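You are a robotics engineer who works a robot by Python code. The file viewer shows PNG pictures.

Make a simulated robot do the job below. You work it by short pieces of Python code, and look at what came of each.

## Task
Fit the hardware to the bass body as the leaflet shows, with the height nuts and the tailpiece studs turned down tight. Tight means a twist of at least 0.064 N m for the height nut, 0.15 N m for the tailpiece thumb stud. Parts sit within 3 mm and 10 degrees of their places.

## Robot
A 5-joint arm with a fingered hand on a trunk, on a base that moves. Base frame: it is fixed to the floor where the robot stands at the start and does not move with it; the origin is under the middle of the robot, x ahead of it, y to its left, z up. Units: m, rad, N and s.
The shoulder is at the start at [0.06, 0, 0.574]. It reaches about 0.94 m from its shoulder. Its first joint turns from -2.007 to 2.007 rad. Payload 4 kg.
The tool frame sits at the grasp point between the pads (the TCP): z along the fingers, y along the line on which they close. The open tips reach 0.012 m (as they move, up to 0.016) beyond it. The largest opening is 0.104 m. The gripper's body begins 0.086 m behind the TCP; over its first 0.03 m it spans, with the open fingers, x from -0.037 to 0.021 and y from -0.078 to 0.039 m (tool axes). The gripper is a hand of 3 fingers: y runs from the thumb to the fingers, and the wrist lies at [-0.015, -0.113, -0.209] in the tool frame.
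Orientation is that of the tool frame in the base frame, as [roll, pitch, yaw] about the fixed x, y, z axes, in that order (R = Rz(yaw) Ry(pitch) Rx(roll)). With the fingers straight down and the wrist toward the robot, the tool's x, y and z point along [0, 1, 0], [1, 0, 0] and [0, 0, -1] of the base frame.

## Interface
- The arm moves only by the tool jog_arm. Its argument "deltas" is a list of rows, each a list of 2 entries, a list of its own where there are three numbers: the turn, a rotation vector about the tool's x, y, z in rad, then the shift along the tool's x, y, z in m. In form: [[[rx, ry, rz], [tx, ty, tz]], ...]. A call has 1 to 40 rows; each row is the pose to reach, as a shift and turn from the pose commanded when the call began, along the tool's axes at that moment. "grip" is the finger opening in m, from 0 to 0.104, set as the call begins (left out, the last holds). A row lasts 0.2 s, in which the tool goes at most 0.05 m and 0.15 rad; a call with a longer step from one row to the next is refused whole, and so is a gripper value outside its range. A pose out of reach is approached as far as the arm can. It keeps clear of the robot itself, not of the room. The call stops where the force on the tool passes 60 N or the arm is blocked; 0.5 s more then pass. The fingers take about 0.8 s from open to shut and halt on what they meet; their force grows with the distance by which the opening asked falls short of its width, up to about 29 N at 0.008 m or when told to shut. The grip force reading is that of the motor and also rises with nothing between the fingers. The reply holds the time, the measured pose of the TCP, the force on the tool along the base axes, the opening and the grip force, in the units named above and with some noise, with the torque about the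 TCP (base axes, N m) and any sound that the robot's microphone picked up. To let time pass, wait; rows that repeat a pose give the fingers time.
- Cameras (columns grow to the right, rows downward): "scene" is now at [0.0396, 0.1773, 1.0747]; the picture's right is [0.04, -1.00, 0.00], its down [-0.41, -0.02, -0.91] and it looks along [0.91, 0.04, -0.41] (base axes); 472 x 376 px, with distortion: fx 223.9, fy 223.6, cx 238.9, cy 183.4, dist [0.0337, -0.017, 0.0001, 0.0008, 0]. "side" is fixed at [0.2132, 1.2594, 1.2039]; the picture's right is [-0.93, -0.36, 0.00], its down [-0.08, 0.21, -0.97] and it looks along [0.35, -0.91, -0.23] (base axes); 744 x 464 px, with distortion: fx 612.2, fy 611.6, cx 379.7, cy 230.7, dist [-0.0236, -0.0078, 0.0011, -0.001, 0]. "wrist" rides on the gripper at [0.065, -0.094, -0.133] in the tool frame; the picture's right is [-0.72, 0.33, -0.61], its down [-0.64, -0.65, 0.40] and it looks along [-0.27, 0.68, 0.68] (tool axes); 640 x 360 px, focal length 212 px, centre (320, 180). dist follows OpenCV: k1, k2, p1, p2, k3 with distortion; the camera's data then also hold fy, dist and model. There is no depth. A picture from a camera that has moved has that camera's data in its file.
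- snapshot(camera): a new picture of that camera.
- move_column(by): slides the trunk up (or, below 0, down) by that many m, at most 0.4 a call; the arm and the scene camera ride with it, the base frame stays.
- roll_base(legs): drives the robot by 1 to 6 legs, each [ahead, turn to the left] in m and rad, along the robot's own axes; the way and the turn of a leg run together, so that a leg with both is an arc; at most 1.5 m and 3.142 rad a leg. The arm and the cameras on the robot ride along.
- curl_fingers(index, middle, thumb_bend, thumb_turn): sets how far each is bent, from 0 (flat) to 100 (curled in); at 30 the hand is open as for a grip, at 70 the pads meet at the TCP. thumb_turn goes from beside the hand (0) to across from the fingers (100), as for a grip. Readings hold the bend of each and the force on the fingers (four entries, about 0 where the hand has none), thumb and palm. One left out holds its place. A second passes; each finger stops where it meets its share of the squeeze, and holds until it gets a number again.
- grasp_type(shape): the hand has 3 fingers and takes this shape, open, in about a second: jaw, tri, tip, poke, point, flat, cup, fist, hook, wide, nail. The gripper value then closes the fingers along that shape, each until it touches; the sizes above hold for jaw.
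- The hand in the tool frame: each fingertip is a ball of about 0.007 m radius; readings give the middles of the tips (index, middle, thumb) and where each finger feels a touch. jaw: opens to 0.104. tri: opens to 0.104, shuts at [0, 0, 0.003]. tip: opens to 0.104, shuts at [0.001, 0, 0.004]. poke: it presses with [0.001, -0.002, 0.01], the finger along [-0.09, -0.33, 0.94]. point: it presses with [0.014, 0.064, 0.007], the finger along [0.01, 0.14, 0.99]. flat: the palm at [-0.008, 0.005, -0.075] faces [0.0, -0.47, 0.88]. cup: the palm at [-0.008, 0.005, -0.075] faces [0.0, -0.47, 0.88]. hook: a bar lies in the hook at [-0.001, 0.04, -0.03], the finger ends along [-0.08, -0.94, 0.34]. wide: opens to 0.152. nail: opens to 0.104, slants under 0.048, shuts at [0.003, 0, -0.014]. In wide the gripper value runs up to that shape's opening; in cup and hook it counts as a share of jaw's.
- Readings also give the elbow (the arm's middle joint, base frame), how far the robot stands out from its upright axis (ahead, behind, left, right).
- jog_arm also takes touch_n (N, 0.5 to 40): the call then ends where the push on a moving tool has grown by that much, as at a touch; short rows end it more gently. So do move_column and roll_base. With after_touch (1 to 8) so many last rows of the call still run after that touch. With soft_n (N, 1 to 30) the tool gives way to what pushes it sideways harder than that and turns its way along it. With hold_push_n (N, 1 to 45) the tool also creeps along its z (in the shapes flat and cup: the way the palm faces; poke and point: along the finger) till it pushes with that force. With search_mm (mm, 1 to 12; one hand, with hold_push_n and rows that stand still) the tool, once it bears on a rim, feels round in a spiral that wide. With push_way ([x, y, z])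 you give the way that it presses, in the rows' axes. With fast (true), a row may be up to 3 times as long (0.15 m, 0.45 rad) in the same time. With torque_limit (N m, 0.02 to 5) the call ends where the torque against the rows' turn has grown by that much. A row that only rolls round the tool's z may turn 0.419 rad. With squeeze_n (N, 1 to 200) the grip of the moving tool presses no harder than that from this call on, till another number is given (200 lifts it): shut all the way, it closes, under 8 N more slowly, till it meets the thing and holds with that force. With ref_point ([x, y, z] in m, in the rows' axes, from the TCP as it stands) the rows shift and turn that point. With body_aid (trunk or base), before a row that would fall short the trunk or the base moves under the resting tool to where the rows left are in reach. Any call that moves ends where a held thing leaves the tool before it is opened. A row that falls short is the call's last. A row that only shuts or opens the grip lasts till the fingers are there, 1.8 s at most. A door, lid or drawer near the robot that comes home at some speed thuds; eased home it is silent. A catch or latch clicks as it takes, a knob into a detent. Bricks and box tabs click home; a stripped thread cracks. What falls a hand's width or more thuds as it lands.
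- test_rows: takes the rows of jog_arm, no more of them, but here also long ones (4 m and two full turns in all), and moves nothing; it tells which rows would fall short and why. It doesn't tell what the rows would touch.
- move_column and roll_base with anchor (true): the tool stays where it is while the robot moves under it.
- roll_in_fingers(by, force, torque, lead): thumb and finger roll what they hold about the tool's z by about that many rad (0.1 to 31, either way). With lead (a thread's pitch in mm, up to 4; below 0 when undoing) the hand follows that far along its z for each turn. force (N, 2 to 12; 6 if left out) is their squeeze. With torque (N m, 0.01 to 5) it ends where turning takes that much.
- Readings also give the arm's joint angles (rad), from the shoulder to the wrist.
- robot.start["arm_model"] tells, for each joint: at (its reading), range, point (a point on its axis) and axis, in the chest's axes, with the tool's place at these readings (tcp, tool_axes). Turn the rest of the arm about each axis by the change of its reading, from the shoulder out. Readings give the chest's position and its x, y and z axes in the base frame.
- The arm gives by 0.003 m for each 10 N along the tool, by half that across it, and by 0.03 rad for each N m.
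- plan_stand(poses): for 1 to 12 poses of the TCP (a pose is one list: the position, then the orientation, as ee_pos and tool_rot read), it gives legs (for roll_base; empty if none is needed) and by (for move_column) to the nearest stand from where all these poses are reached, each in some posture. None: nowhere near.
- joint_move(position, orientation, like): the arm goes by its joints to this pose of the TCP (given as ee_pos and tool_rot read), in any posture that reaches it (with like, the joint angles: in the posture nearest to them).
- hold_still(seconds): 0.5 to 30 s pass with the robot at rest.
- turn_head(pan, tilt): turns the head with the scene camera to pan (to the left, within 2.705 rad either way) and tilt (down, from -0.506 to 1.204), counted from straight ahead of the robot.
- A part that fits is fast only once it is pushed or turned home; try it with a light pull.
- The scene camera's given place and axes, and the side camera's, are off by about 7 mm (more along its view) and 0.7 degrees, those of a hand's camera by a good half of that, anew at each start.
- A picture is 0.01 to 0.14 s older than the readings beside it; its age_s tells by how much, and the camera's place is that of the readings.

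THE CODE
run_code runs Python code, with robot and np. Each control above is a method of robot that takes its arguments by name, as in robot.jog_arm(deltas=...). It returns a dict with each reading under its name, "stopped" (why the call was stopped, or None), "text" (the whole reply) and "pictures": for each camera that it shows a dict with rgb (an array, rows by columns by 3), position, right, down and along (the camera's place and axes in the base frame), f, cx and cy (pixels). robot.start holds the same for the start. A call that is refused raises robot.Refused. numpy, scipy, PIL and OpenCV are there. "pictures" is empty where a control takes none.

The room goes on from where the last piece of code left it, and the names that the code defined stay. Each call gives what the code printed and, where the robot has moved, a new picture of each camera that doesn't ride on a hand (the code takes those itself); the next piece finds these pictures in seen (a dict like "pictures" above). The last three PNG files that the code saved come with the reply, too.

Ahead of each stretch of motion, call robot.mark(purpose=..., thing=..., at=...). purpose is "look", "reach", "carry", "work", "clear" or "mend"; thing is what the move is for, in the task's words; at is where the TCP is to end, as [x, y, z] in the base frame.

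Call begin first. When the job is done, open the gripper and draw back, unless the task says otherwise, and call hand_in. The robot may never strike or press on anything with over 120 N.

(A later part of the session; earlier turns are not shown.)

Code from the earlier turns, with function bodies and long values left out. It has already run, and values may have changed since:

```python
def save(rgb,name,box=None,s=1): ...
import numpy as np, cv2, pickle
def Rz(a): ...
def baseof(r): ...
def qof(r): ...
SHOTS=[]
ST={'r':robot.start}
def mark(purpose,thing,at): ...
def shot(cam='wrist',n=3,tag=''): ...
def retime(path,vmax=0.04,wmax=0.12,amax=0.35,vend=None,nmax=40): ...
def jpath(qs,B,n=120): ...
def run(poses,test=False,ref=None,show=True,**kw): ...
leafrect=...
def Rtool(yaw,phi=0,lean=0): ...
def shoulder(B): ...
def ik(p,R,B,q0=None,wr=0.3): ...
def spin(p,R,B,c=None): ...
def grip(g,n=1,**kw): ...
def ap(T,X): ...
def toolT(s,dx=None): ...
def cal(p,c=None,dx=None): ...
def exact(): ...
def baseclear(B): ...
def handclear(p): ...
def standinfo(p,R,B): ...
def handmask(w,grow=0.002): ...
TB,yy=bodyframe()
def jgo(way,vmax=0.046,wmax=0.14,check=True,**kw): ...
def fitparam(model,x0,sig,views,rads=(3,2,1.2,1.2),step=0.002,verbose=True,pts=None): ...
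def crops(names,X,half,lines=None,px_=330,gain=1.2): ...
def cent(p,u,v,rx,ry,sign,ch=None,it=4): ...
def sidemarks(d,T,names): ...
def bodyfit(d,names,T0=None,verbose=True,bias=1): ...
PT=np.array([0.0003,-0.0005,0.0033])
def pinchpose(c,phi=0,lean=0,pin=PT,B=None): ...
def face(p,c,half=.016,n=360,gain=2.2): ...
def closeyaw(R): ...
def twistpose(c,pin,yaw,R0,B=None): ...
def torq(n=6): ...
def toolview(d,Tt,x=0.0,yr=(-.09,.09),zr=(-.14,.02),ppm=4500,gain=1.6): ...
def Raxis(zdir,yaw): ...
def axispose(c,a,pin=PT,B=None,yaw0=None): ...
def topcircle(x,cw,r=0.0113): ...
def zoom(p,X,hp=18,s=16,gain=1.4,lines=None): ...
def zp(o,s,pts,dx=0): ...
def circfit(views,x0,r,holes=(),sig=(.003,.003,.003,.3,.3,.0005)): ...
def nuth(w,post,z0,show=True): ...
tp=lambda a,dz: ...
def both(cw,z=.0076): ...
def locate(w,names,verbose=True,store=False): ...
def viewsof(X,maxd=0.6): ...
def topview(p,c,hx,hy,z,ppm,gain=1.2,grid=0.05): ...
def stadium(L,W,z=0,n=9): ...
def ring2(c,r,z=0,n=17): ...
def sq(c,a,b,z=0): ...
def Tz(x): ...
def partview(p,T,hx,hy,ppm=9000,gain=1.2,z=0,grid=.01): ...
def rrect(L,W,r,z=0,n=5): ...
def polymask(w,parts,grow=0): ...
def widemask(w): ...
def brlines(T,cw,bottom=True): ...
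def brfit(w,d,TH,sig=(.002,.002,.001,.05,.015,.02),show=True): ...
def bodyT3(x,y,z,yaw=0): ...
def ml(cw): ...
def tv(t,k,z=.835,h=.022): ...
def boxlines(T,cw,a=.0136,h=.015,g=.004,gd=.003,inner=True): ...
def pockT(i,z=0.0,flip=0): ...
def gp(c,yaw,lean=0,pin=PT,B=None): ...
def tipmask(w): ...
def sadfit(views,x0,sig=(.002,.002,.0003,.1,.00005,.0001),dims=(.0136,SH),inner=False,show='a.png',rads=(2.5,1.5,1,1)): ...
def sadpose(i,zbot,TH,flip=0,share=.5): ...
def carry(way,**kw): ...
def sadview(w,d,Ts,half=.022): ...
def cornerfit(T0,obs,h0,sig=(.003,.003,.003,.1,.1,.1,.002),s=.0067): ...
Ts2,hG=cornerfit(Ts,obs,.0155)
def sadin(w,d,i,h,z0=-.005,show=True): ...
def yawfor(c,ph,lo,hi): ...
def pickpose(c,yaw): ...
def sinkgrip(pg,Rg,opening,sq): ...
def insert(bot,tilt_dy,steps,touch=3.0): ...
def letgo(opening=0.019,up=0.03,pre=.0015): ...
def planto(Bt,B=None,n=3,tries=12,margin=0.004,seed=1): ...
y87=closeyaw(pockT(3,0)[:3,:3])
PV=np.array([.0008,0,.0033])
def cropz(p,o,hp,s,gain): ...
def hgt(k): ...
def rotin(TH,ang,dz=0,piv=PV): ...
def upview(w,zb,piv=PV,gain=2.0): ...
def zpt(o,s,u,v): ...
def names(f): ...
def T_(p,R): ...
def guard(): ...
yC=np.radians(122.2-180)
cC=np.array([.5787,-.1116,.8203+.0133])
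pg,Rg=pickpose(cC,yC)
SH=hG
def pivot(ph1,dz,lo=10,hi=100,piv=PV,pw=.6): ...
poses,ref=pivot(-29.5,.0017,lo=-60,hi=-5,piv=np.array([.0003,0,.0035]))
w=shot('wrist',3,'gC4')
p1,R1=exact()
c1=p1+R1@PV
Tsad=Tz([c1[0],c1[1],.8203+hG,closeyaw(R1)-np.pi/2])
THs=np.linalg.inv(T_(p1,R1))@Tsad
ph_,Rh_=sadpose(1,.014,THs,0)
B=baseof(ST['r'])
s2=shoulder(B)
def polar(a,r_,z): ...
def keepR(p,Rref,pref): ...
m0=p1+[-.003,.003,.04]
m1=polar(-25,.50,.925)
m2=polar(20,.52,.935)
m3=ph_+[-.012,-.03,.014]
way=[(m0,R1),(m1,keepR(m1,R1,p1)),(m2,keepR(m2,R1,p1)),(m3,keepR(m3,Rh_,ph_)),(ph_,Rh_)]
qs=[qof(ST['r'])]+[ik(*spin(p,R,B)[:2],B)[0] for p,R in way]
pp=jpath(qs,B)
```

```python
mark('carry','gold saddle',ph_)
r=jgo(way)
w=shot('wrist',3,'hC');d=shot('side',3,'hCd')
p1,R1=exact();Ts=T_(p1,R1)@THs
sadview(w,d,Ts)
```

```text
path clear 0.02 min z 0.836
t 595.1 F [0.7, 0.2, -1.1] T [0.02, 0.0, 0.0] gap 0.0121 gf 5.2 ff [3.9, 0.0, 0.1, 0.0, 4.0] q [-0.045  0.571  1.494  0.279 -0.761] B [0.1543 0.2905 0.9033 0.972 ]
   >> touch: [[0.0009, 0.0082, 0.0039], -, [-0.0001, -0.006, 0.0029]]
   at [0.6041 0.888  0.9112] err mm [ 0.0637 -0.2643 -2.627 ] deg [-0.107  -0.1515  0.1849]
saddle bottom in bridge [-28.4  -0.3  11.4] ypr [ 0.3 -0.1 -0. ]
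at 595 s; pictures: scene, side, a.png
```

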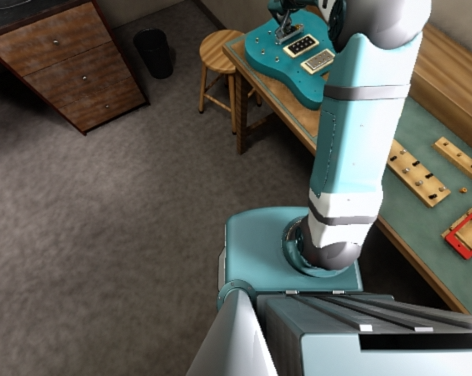

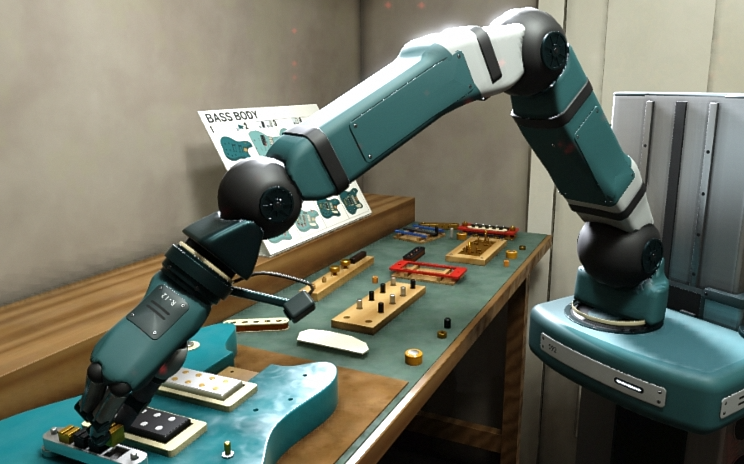

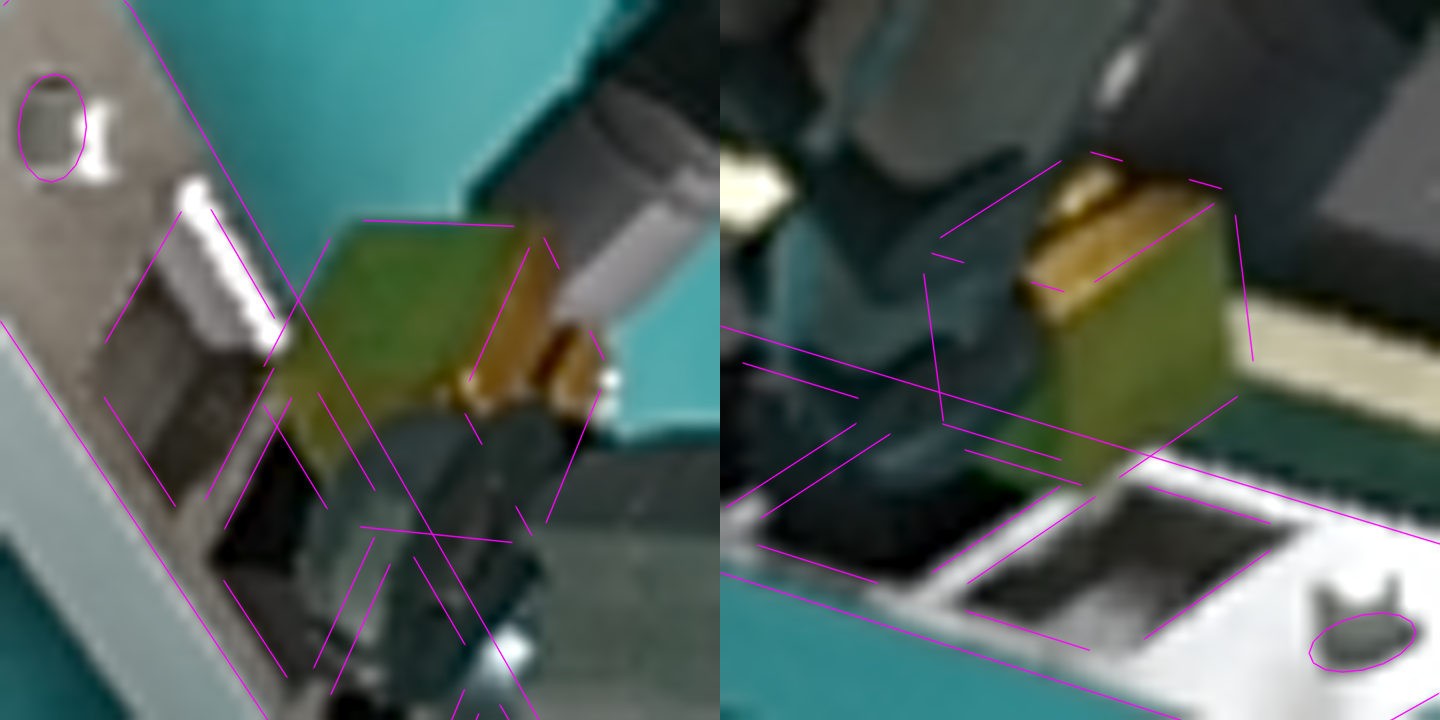

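```python
mark('carry','gold saddle',p1-[0,0,.014])
r=insert(np.array([-27.8,-.2,11.5])*1e-3,0,[(-28.4,0,7.5),(-28.5,0,4),(-28.5,0,1.5),(-28.5,0,-.4),(-28.5,0,-1.8),(-28.5,0,-2.6),(-28.5,0,-2.6)],touch=2.5)
w=shot('wrist',3,'iC');d=shot('side',3,'iCd')
p1,R1=exact();Ts=T_(p1,R1)@THs
sadview(w,d,Ts)
```

```text
t 596.6 F [0.7, 0.4, -0.2] T [0.0, 0.02, 0.0] gap 0.0122 gf 5.1 ff [4.1, 0.0, 0.0, 0.1, 4.0] q [-0.045  0.583  1.517  0.244 -0.759] B [0.1545 0.2906 0.9033 0.972 ]
   >> touch: [[0.0002, 0.0084, 0.004], -, [-0.0001, -0.0059, 0.0025]]
   err mm [-0.823  -0.0785  0.7329] rot deg [ 0.1164 -0.0421  0.1227]
saddle bottom in bridge [-29.3  -0.3  -2.1] ypr [ 0.3 -0.   0.1]
at 597 s; pictures: scene, side, a.png
```

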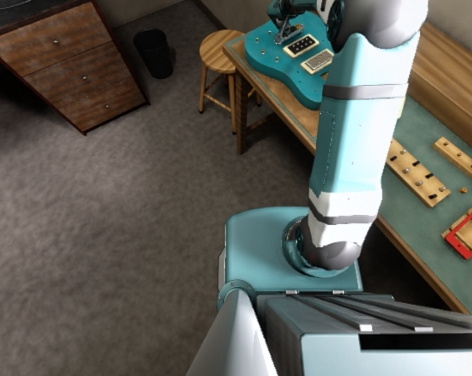

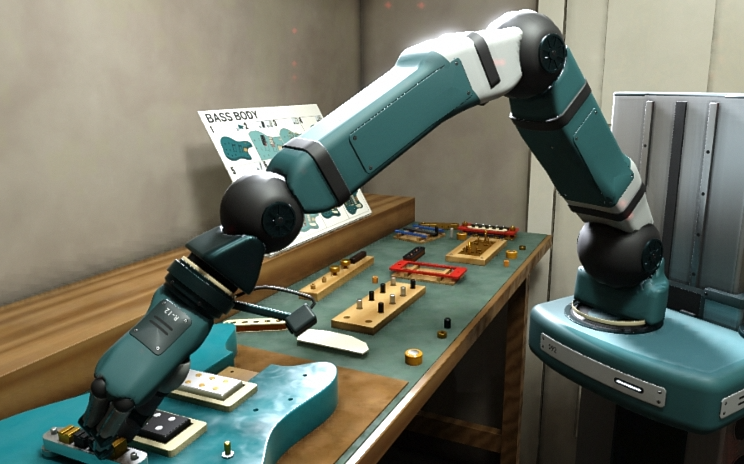

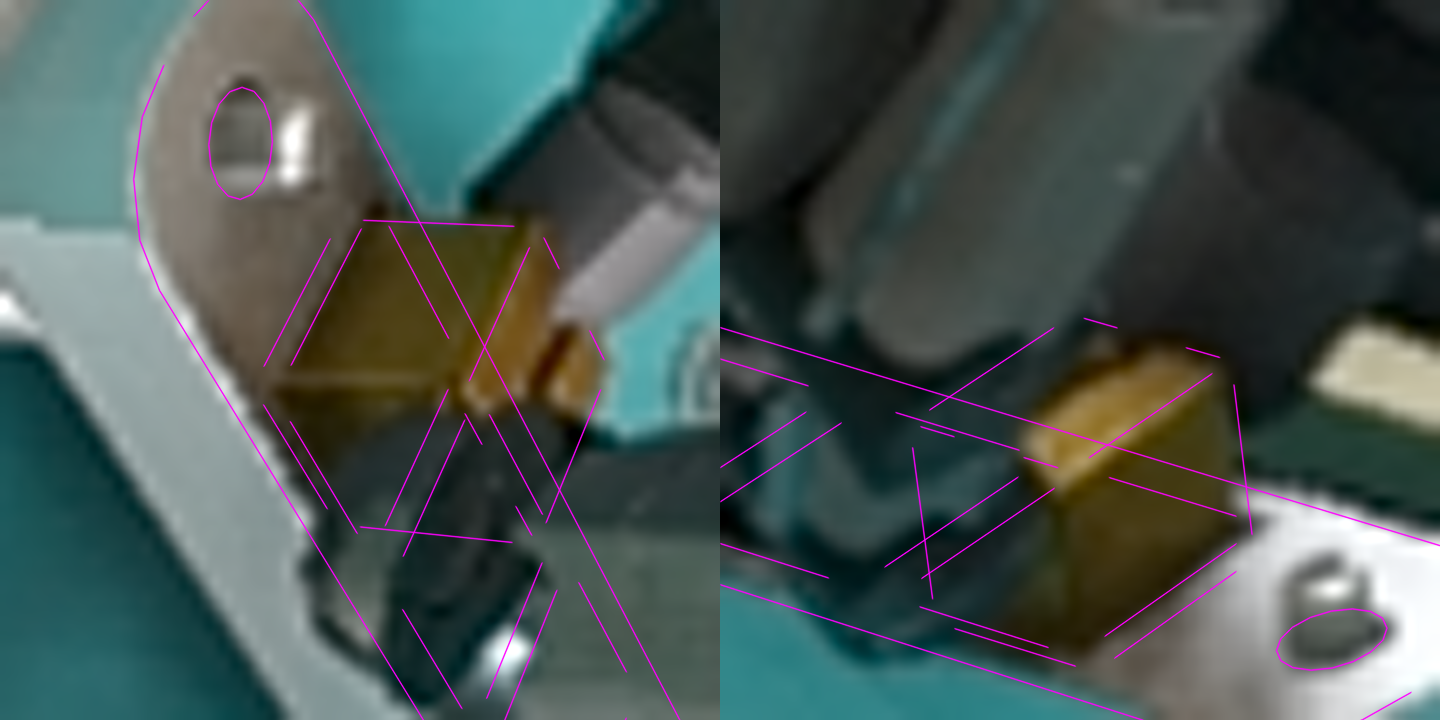

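```python
r=letgo(0.019,0.035,pre=.0003)
w=shot('wrist',3,'lC');d=shot('side',3,'lCd')
sadin(w,d,1,hG,z0=-.006)
save(w['rgb'],'b.png',s=2)
```

```text
t 599.1 F [0.1, 0.6, -0.4] T [0.0, -0.01, -0.01] gap 0.0195 gf 0.0 ff [0.1, 0.1, 0.0, 0.0, 0.0] q [-0.045  0.545  1.473  0.326 -0.761] B [0.1544 0.2906 0.9033 0.972 ]
   err mm [ 0.1327 -0.0466 -0.8834] rot deg [ 0.0276 -0.0926  0.0833]
   n 139 med px 0.17 x [ -0.4    0.07   0.2  -11.04 -33.73  -4.23] +- [ 0.13  0.11  0.13 15.13 11.12 16.21]
   top above bridge 8.7
at 599 s; pictures: scene, side, a.png, b.png
```

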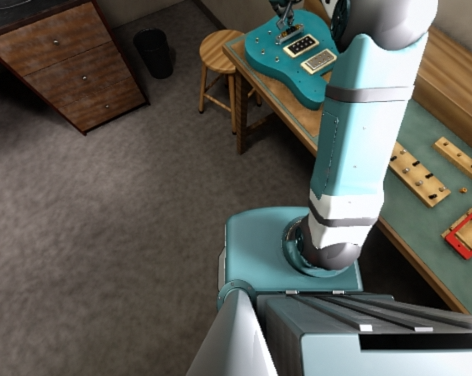

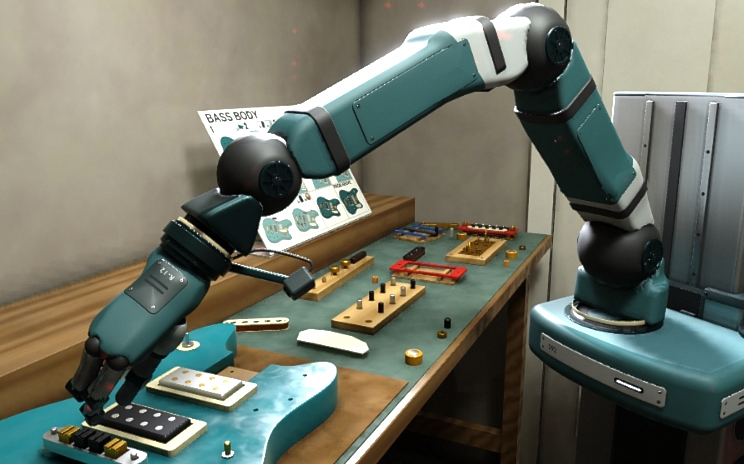

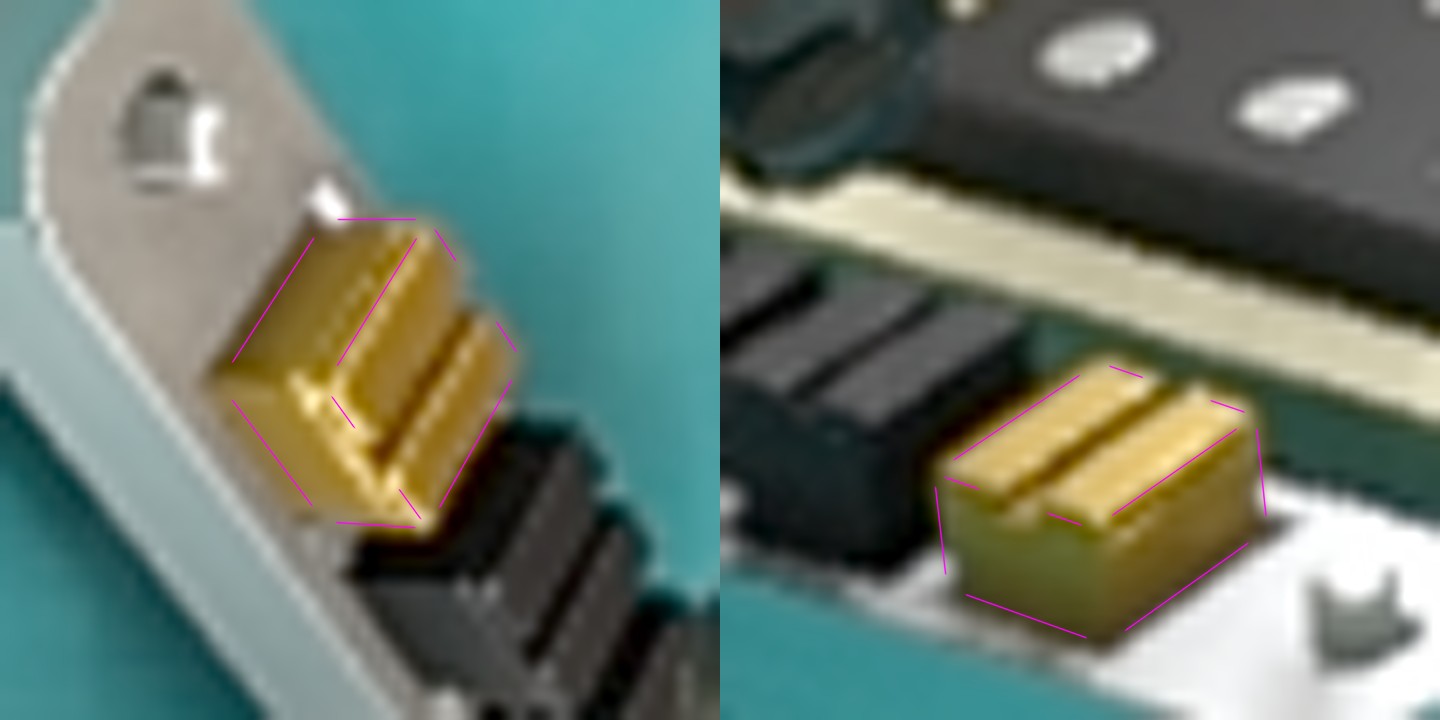

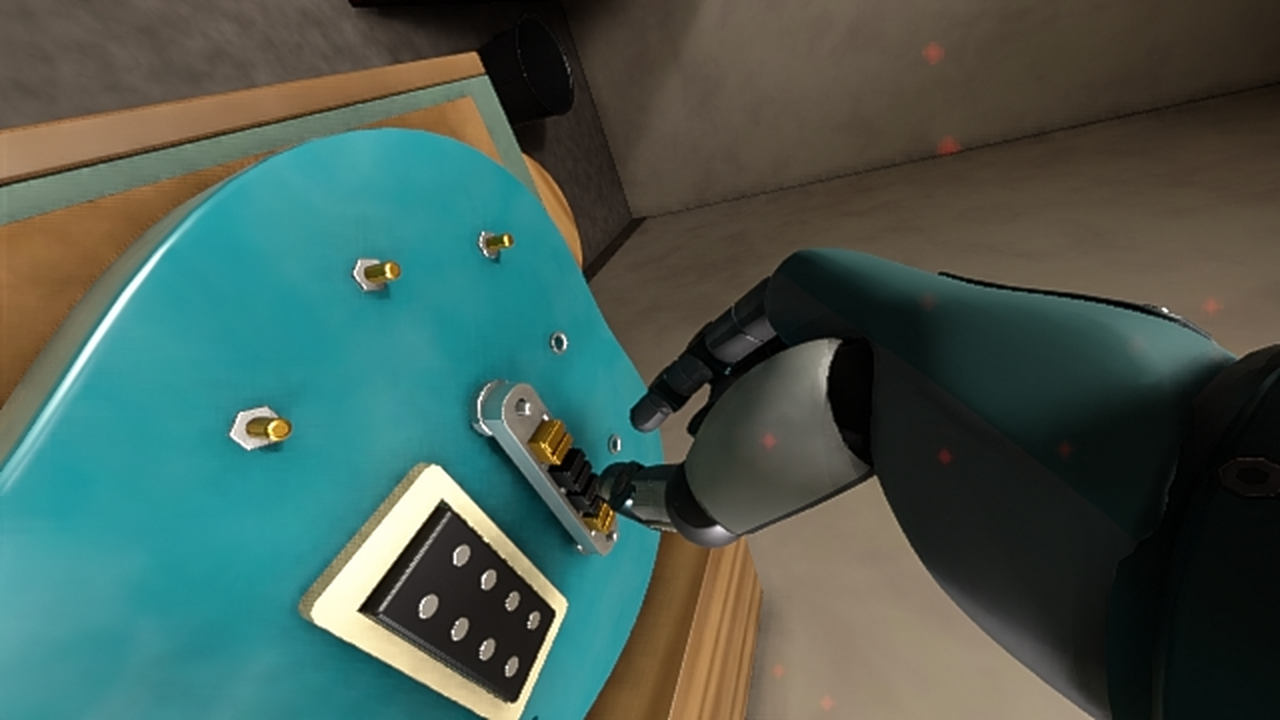

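```python
guard()
S={s['tag']:s for s in SHOTS}
Xt=np.array([.635,-.305,.83])
vs_=viewsof(Xt,maxd=.6);print(vs_)
print([k for k in S][:80])
```

```text
[(np.float64(1.48), 203, 'gC3', 'wrist'), (np.float64(1.55), 202, 'gC2', 'wrist'), (np.float64(1.59), 204, 'gC4', 'wrist'), (np.float64(1.6), 158, 'sd3', 'wrist'), (np.float64(1.64), 157, 'sd2', 'wrist'), (np.float64(1.75), 156, 'sd1', 'wrist'), (np.float64(1.83), 138, 'br3', 'wrist'), (np.float64(1.83), 139, 'br3b', 'wrist'), (np.float64(1.83), 140, 'br4', 'wrist'), (np.float64(1.83), 141, 'br4', 'wrist'), (np.float64(1.83), 142, 'br5', 'wrist'), (np.float64(1.83), 143, 'br6', 'wrist'), (np.float64(1.84), 137, 'br2', 'wrist'), (np.float64(1.84), 144, 'br7', 'wrist'), (np.float64(1.92), 200, 'gC1', 'wrist'), (np.float64(1.98), 145, 'br8', 'wrist'), (np.float64(1.99), 182, 'sb2', 'wrist'), (np.float64(2.05), 135, 'br1', 'wrist'), (np.float64(2.05), 181, 'sb1', 'wrist')]
(p, res=0.0003)
['', 'leafR', 'leafL', 'handL', 'base', 'h1', 'afterdrive', 'body1', 'bp1', 'side_bp1', 'bp2', 'tipshape', 'bp3', 'side_bp3', 'bp4', 'bp5', 'bp6', 'bp7', 'side_bp7', 'bp8', 'side_bp8', 'bp9', 'side_bp9', 'bp10', 'side_bp10', 'cp1', 'side_cp1', 'cp2', 'cp3', 'side_cp3', 'cp4', 'side_cp4', 'cp5', 'side_cp5', 'cp6', 'side_cp6', 'cp7', 'side_cp7', 'cp8', 'side_cp8', 'rb1', 'side_rb1', 'rb2', 'rb3', 'rb4', 'side_rb4', 'rb5', 'side_rb5', 'rb6', 'side_rb6', 'rb7', 'side_rb7', 'rb8', 'side_rb8', 'rb9', 'side_rb9', 'rb10', 'side_rb10', 'rb11', 'side_rb11', 'ra1', 'side_ra1', 'ra2', 'ra3', 'side_ra3', 'ra4', 'side_ra4', 'ra5', 'side_ra5', 'ra6', 'side_ra6', 'ra7', 'ra8', 'side_ra8', 'ra9', 'side_ra9', 'n1a', 'side_n1a', 'n1b', 'n1c']
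at 599 s; pictures: none, as the robot has not moved
```

```python
L1=leafrect(cal(S['leafL'])).astype(np.uint8);L2=leafrect(cal(S['handL'])).astype(np.uint8)
save(L1,'a.png');save(L2,'b.png')
save(crops([S[k] for k in ['sd1','br1','sb1','gC1','br8','sb2']],Xt,.075,None,px_=500,gain=1.6),'c.png')
```

```text
at 599 s; pictures: a.png, b.png
```

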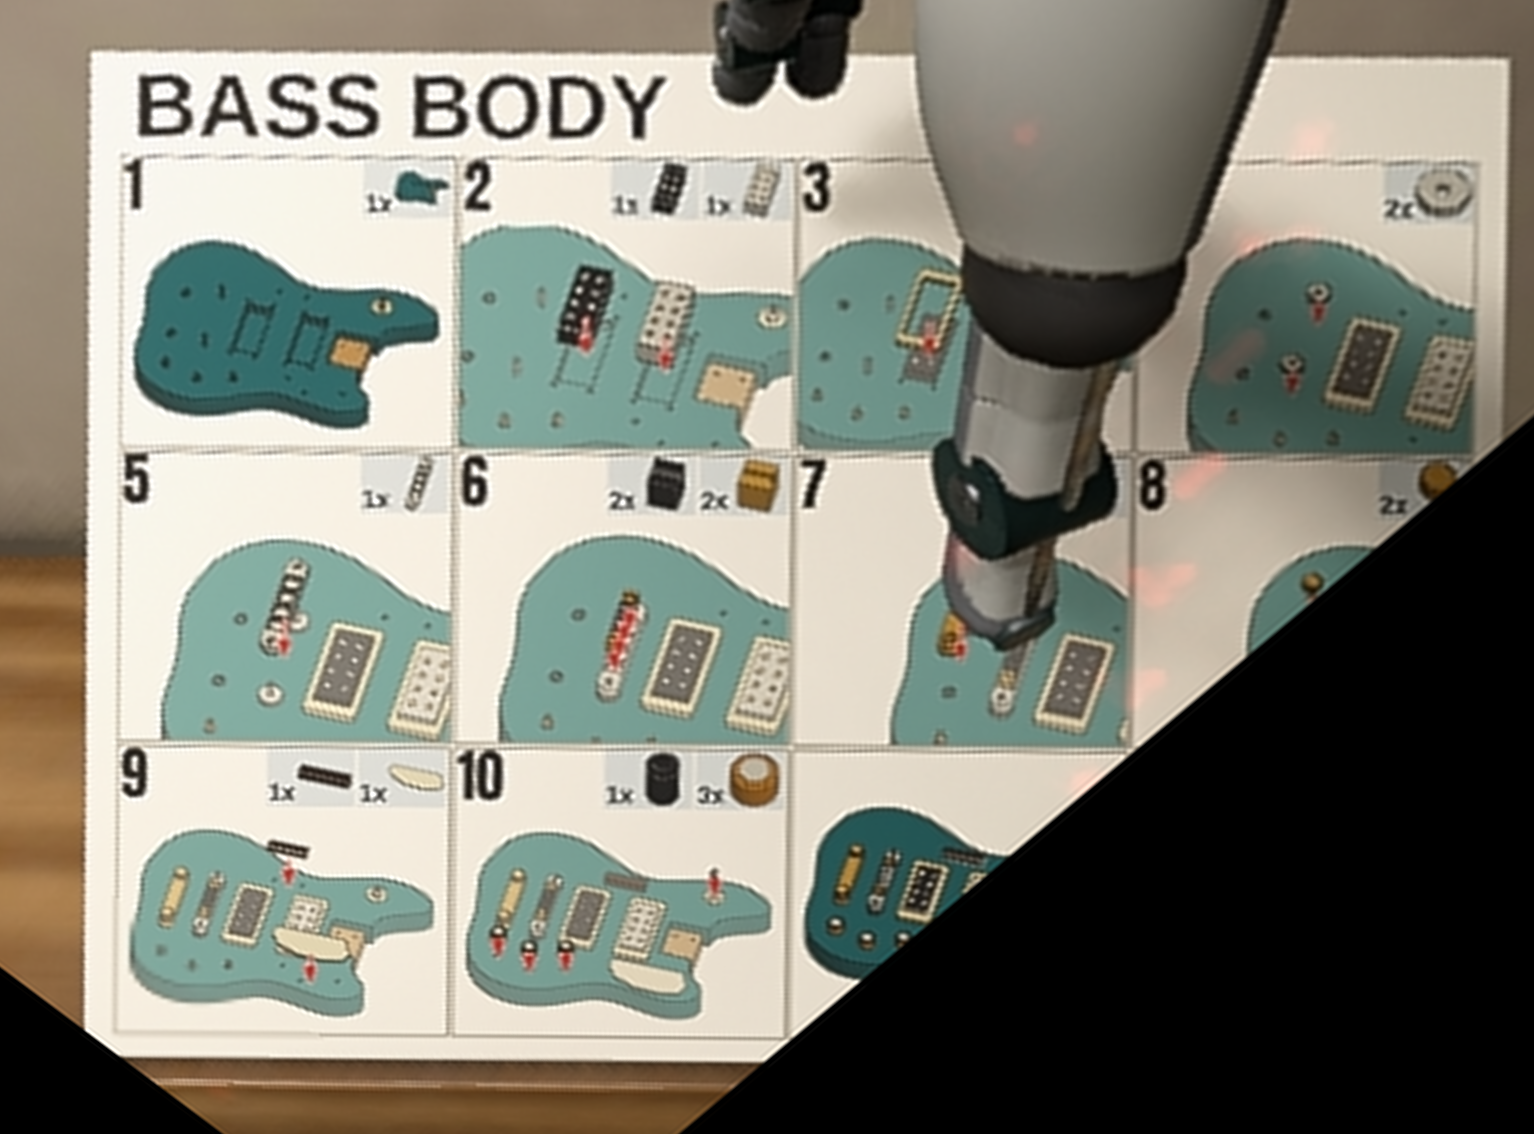

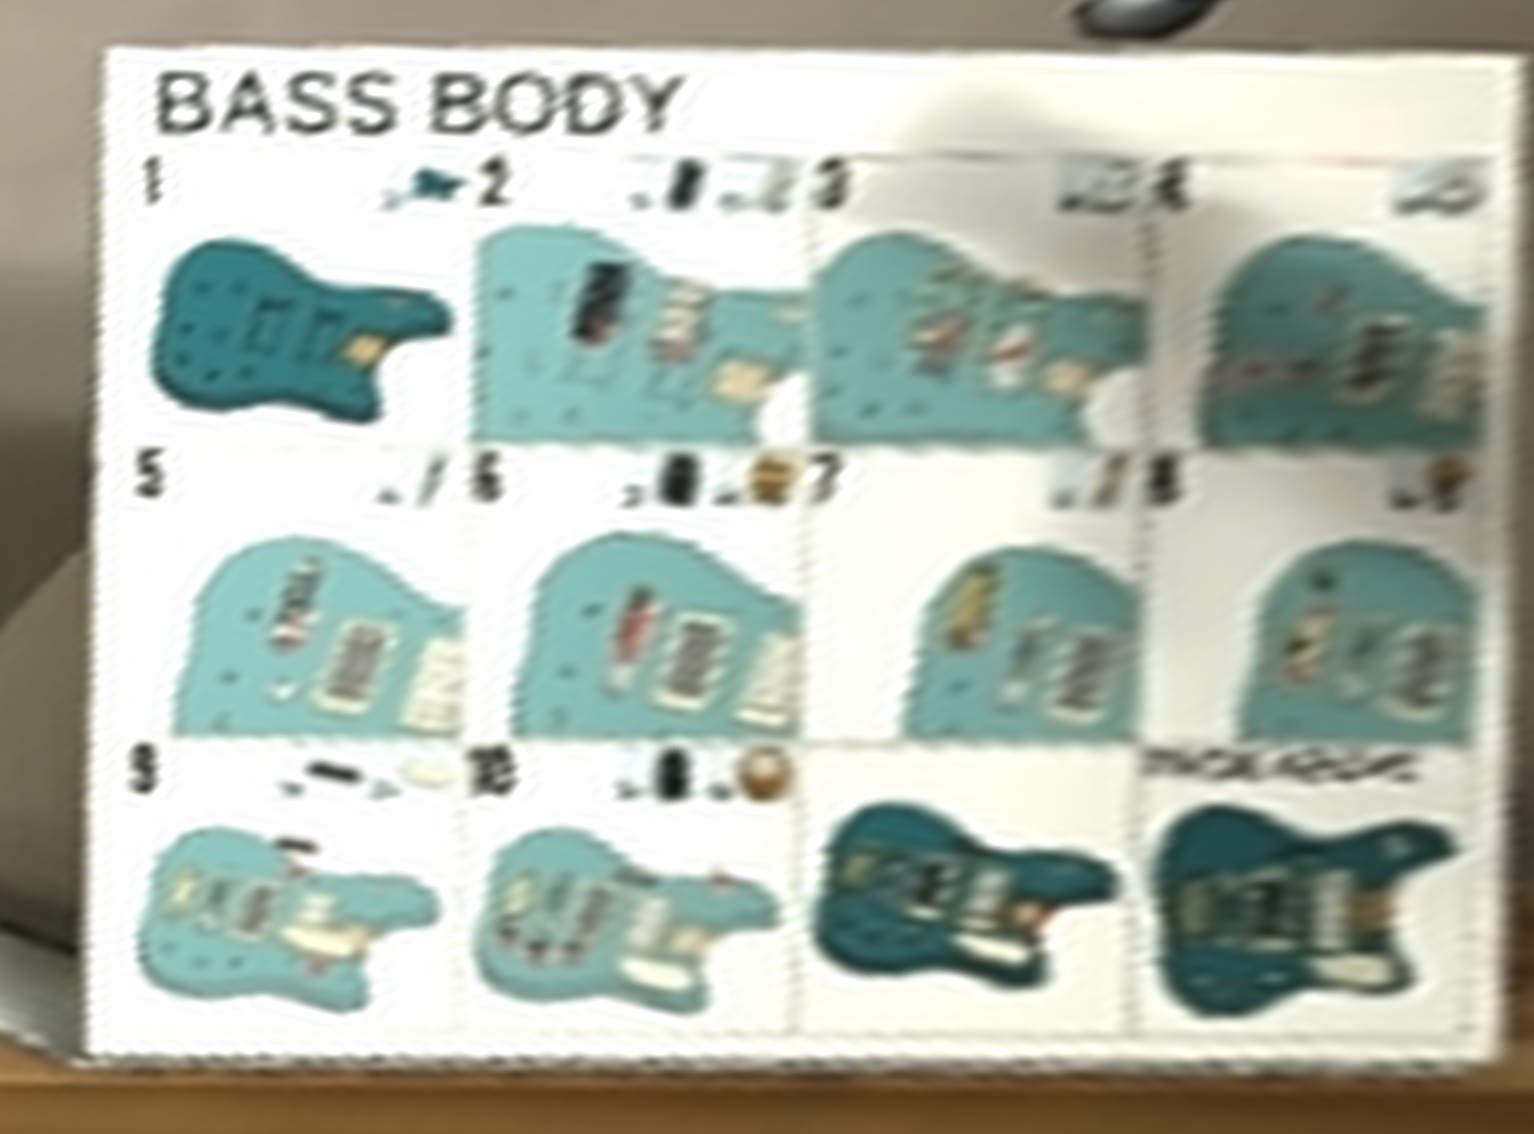

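```python
A=crops([S[k] for k in ['sd1','br1','sb1']],Xt,.075,None,px_=500,gain=1.8);B_=crops([S[k] for k in ['gC1','br8','sb2']],Xt,.075,None,px_=500,gain=1.8)
save(np.vstack([np.array(A),np.array(B_)]),'a.png')
L3=leafrect(cal(S['leafR']),res=.00018).astype(np.uint8);save(L3[700:1800,1250:2550],'b.png')
```

```text
at 599 s; pictures: a.png, b.png
```

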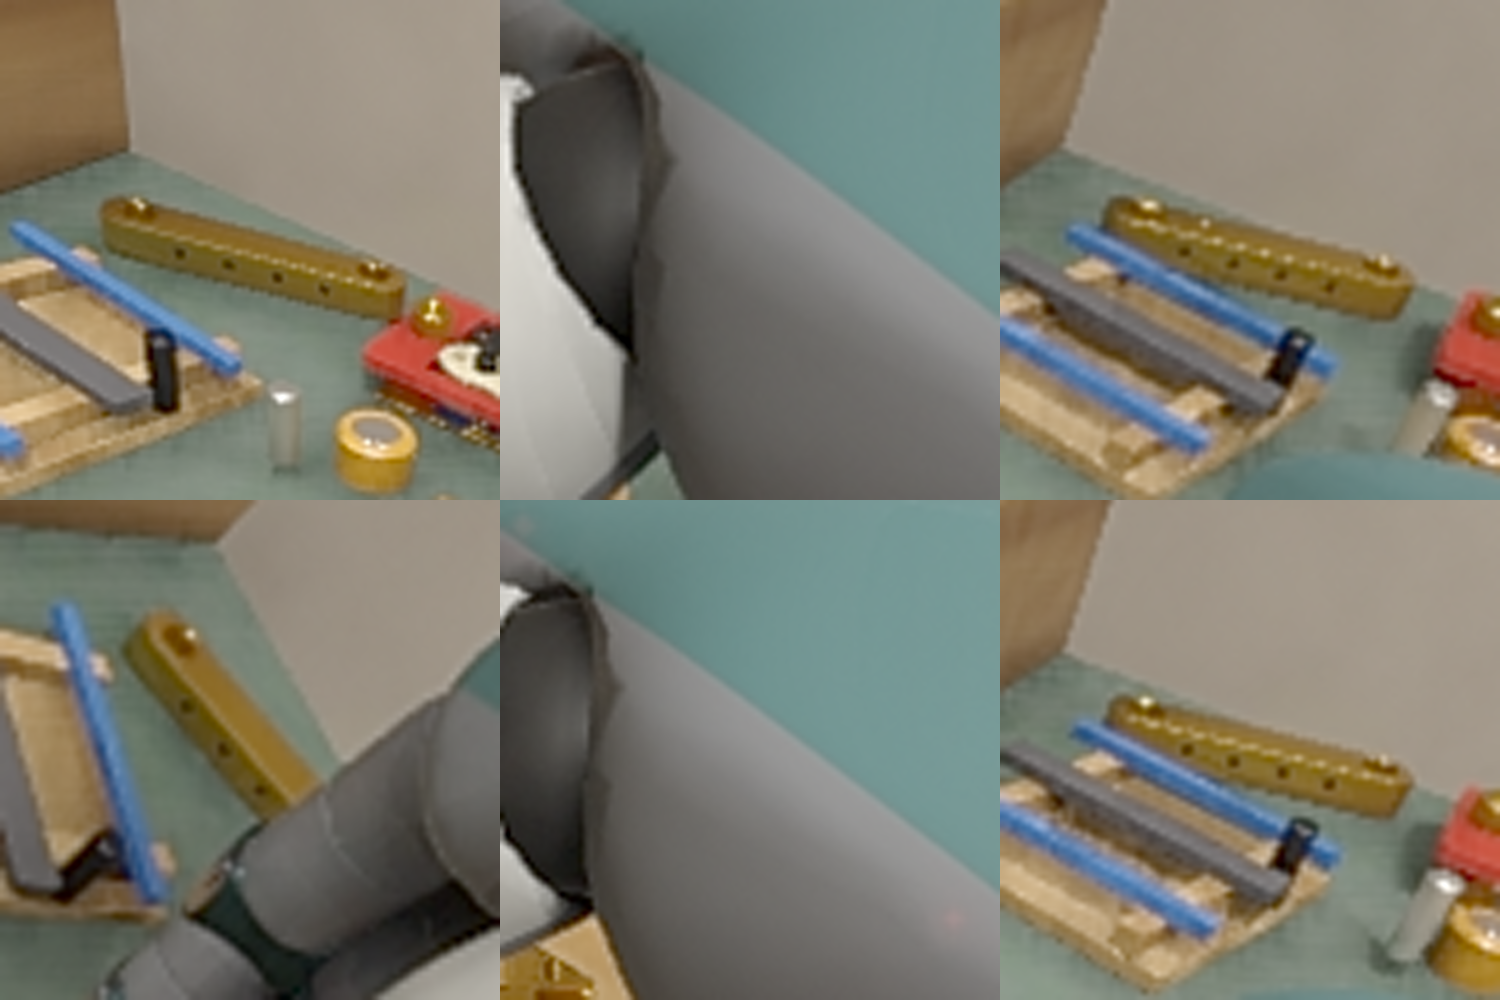

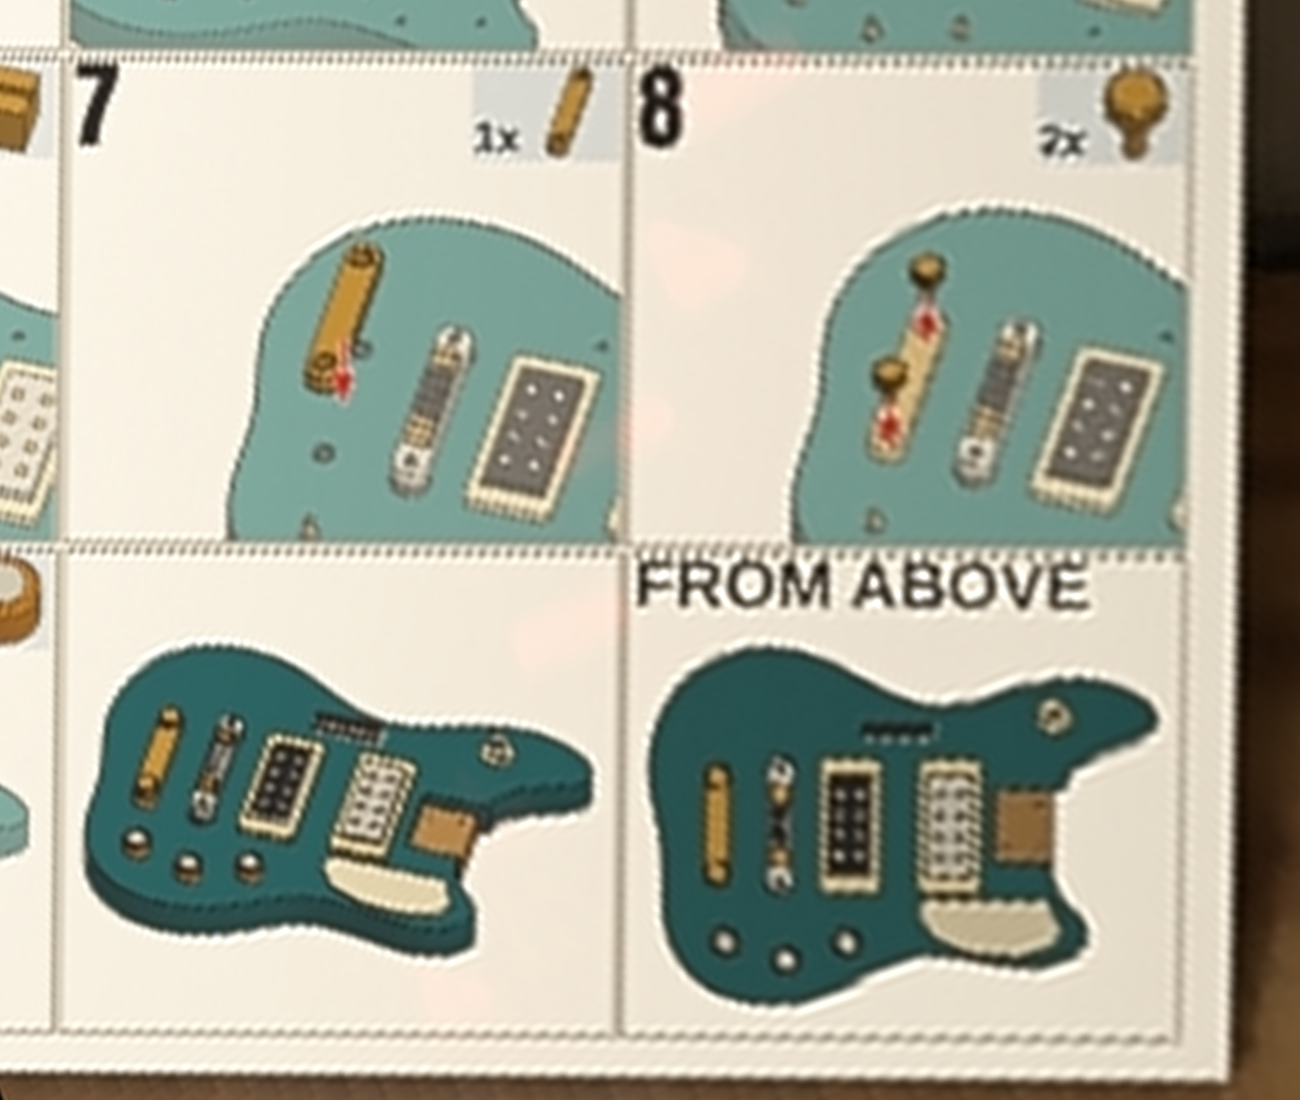

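```python
def barlines(T,cw,L,W,H,holes=True,rh=.0045):
    """T: frame at the middle of the bar's bottom, x along it"""
    c=ap(np.linalg.inv(T),cw);out=[];r=W/2;h=L/2-r
    P=[];N=[]
    for l in stadium(L,W,0,n=9):
        if len(l)==2: l=np.linspace(l[0],l[1],3)
        n=l-np.c_[np.clip(l[:,0],-h,h),0*l[:,0],l[:,2]];n/=np.linalg.norm(n,axis=1)[:,None]
        out.append(l+[0,0,H]-n*.0004)
        v=((c-l)*n).sum(1)>0.15*np.linalg.norm(c[:2])
        if v.sum()>=2 and (np.diff(np.where(v)[0])==1).all(): out.append(l[v])
    if holes:
        a=np.linspace(0,2*np.pi,13)
        for s in(-1,1): out.append(np.c_[s*.042+rh*np.cos(a),rh*np.sin(a),H+0*a])
    return [ap(T,l) for l in out]
m=lambda x,cw:barlines(Tz([x[0],x[1],.8203,x[2]]),cw,x[3],x[4],x[5],False)
x0=np.array([.640,-.305,np.radians(16),.104,.02,.014])
V=[S[k] for k in ['sd1','sb2','gC1']]
save(crops(V,Xt,.075,lambda cw:m(x0,cw),px_=500,gain=1.8),'a.png')
ims=[toolview(S[k],toolT(S[k[5:]]),yr=(-.09,.09),zr=(-.12,.02),ppm=3500) for k in ['side_n1h','side_n2h','side_sd6']]
save(np.hstack(ims),'b.png')
```

```text
at 599 s; pictures: a.png, b.png
```

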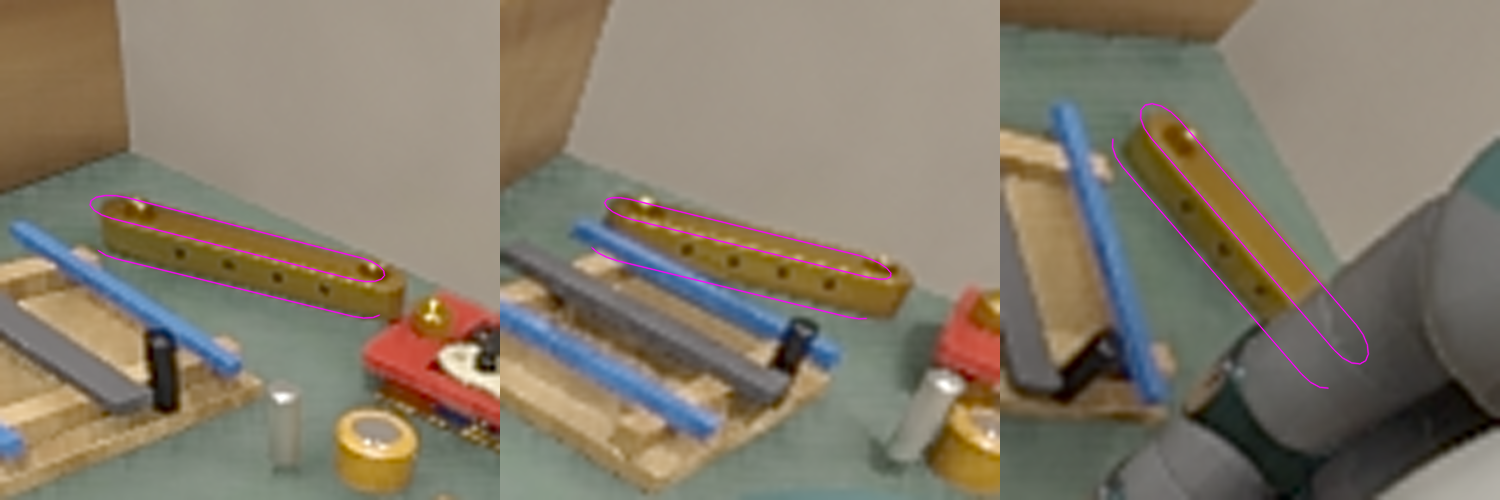

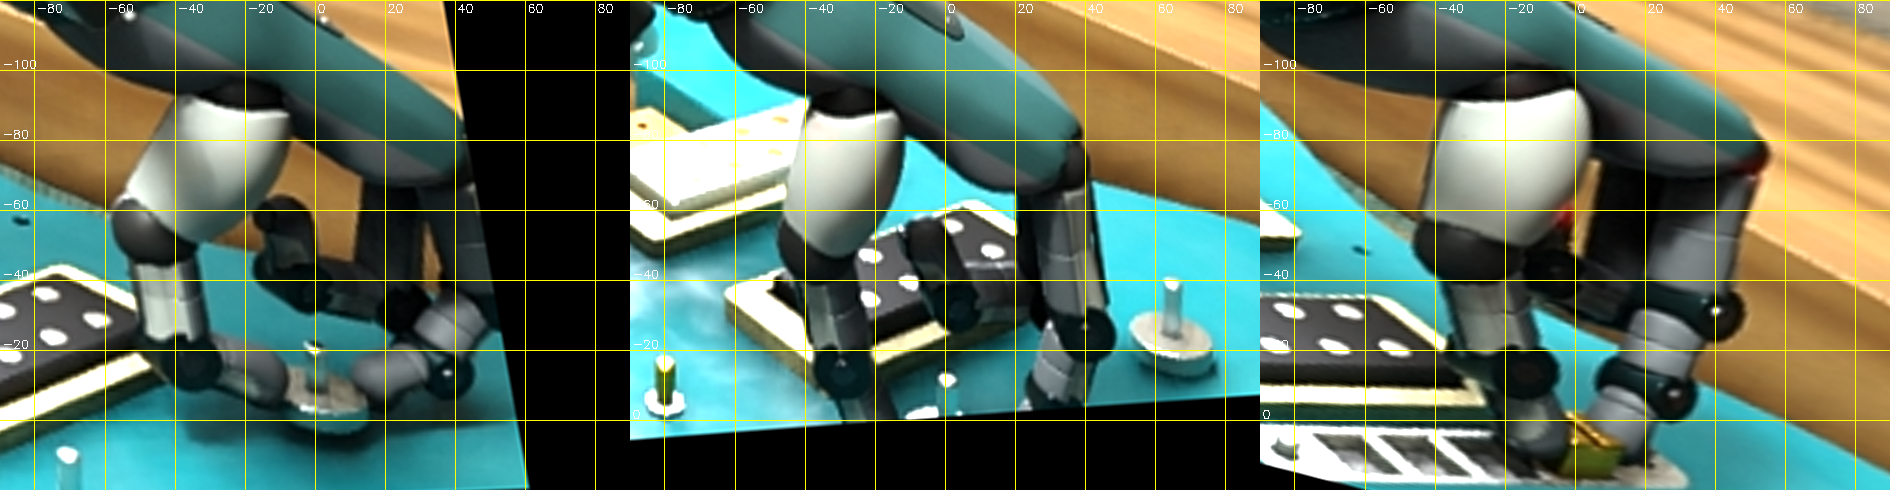

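```python
x0=np.array([.634,-.307,np.radians(16),.106,.02,.014])
VV=[(cal(S['sd1']),tipmask(S['sd1']),1),(cal(S['sb2']),None,.7),(cal(S['gC1']),handmask(S['gC1']),1)]
xT=fitparam(m,x0,(.005,.005,.1,.004,.002,.002),VV,rads=(3,2,1.5,1))
save(crops(V,Xt,.075,lambda cw:m(xT,cw),px_=500,gain=1.8),'a.png')
B=baseof(ST['r'])
cT=np.array([xT[0],xT[1],.8203+.011]);yT=xT[2]-np.pi/2
for dB in [0,-.03,-.06]:
  for hd in [0,-.1]:
    Bq=B+[0,dB,hd,0]
    try:
        p,R,ph=twistpose(cT,PT,yT,Rtool(yT),Bq);print(dB,hd,np.degrees(ph).round(1),ik(p,R,Bq),baseclear(Bq))
    except Exception as e: print(e)
    cQ=ap(TB,[0,.118,.011]);p,R,ph=twistpose(cQ,PT,y87,Rtool(y87),Bq);print('    ',np.degrees(ph).round(1),ik(p,R,Bq))
p,R,ph=twistpose(cT,PT,yT,Rtool(yT),B);print(standinfo(p,R,B))
```

```text
n 430 med px 0.19 x [ 634.88 -309.37  275.02  111.46   23.6    12.26] +- [0.25 0.25 4.84 0.51 0.32 0.13]
0 0 13.0 (array([1.909 , 1.0291, 0.8731, 0.5602, 0.3663]), np.float64(6.457890553599171e-07), np.float64(9.200730409728499e-06)) 0.016623040674185012
     -28.9 (array([-0.0518,  0.7987,  1.2003,  0.3459, -0.7425]), np.float64(1.1886840089121131e-05), np.float64(0.00014335042563405642))
0 -0.1 12.9 (array([1.8111, 1.0035, 0.9212, 0.5383, 0.3636]), np.float64(1.5946370423797978e-06), np.float64(2.2573997681170618e-05)) 0.00997410300356897
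     -28.4 (array([-0.1592,  0.803 ,  1.1901,  0.3566, -0.732 ]), np.float64(1.1721270469701376e-05), np.float64(0.00014216497426206714))
-0.03 0 14.0 (array([1.8888, 0.9231, 1.0757, 0.4586, 0.3923]), np.float64(9.56386890292078e-07), np.float64(1.3109750791372707e-05)) 0.014023480674185011
     -27.5 (array([-0.0726,  0.8947,  1.0198,  0.4436, -0.7128]), np.float64(1.1413529718919678e-05), np.float64(0.00014395684833022382))
-0.03 -0.1 13.9 (array([1.7908, 0.9025, 1.1136, 0.4417, 0.3897]), np.float64(1.964355825636623e-06), np.float64(2.675921761579266e-05)) 0.007374543003568969
     -27.0 (array([-0.1798,  0.9004,  1.0073,  0.4547, -0.7027]), np.float64(1.1230527025227197e-05), np.float64(0.00014242624899593178))
-0.06 0 15.0 (array([1.8673, 0.8366, 1.2399, 0.375 , 0.4201]), np.float64(1.3253600928404377e-06), np.float64(1.7472375191291868e-05)) 0.01142392067418501
     -26.2 (array([-0.0923,  1.0167,  0.7885,  0.5645, -0.6852]), np.float64(1.0966837022127307e-05), np.float64(0.00014438920915827504))
-0.06 -0.1 14.9 (array([1.7692, 0.8187, 1.2725, 0.3608, 0.4176]), np.float64(2.3997370810908305e-06), np.float64(3.1413488616421025e-05)) 0.004774983003568968
     -25.7 (array([-0.1993,  1.0253,  0.7707,  0.5777, -0.6756]), np.float64(1.0770305479971751e-05), np.float64(0.00014254741495679863))
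(np.float64(1.9090088262997853), np.float64(0.6606605795211618))
at 599 s; pictures: a.png
```

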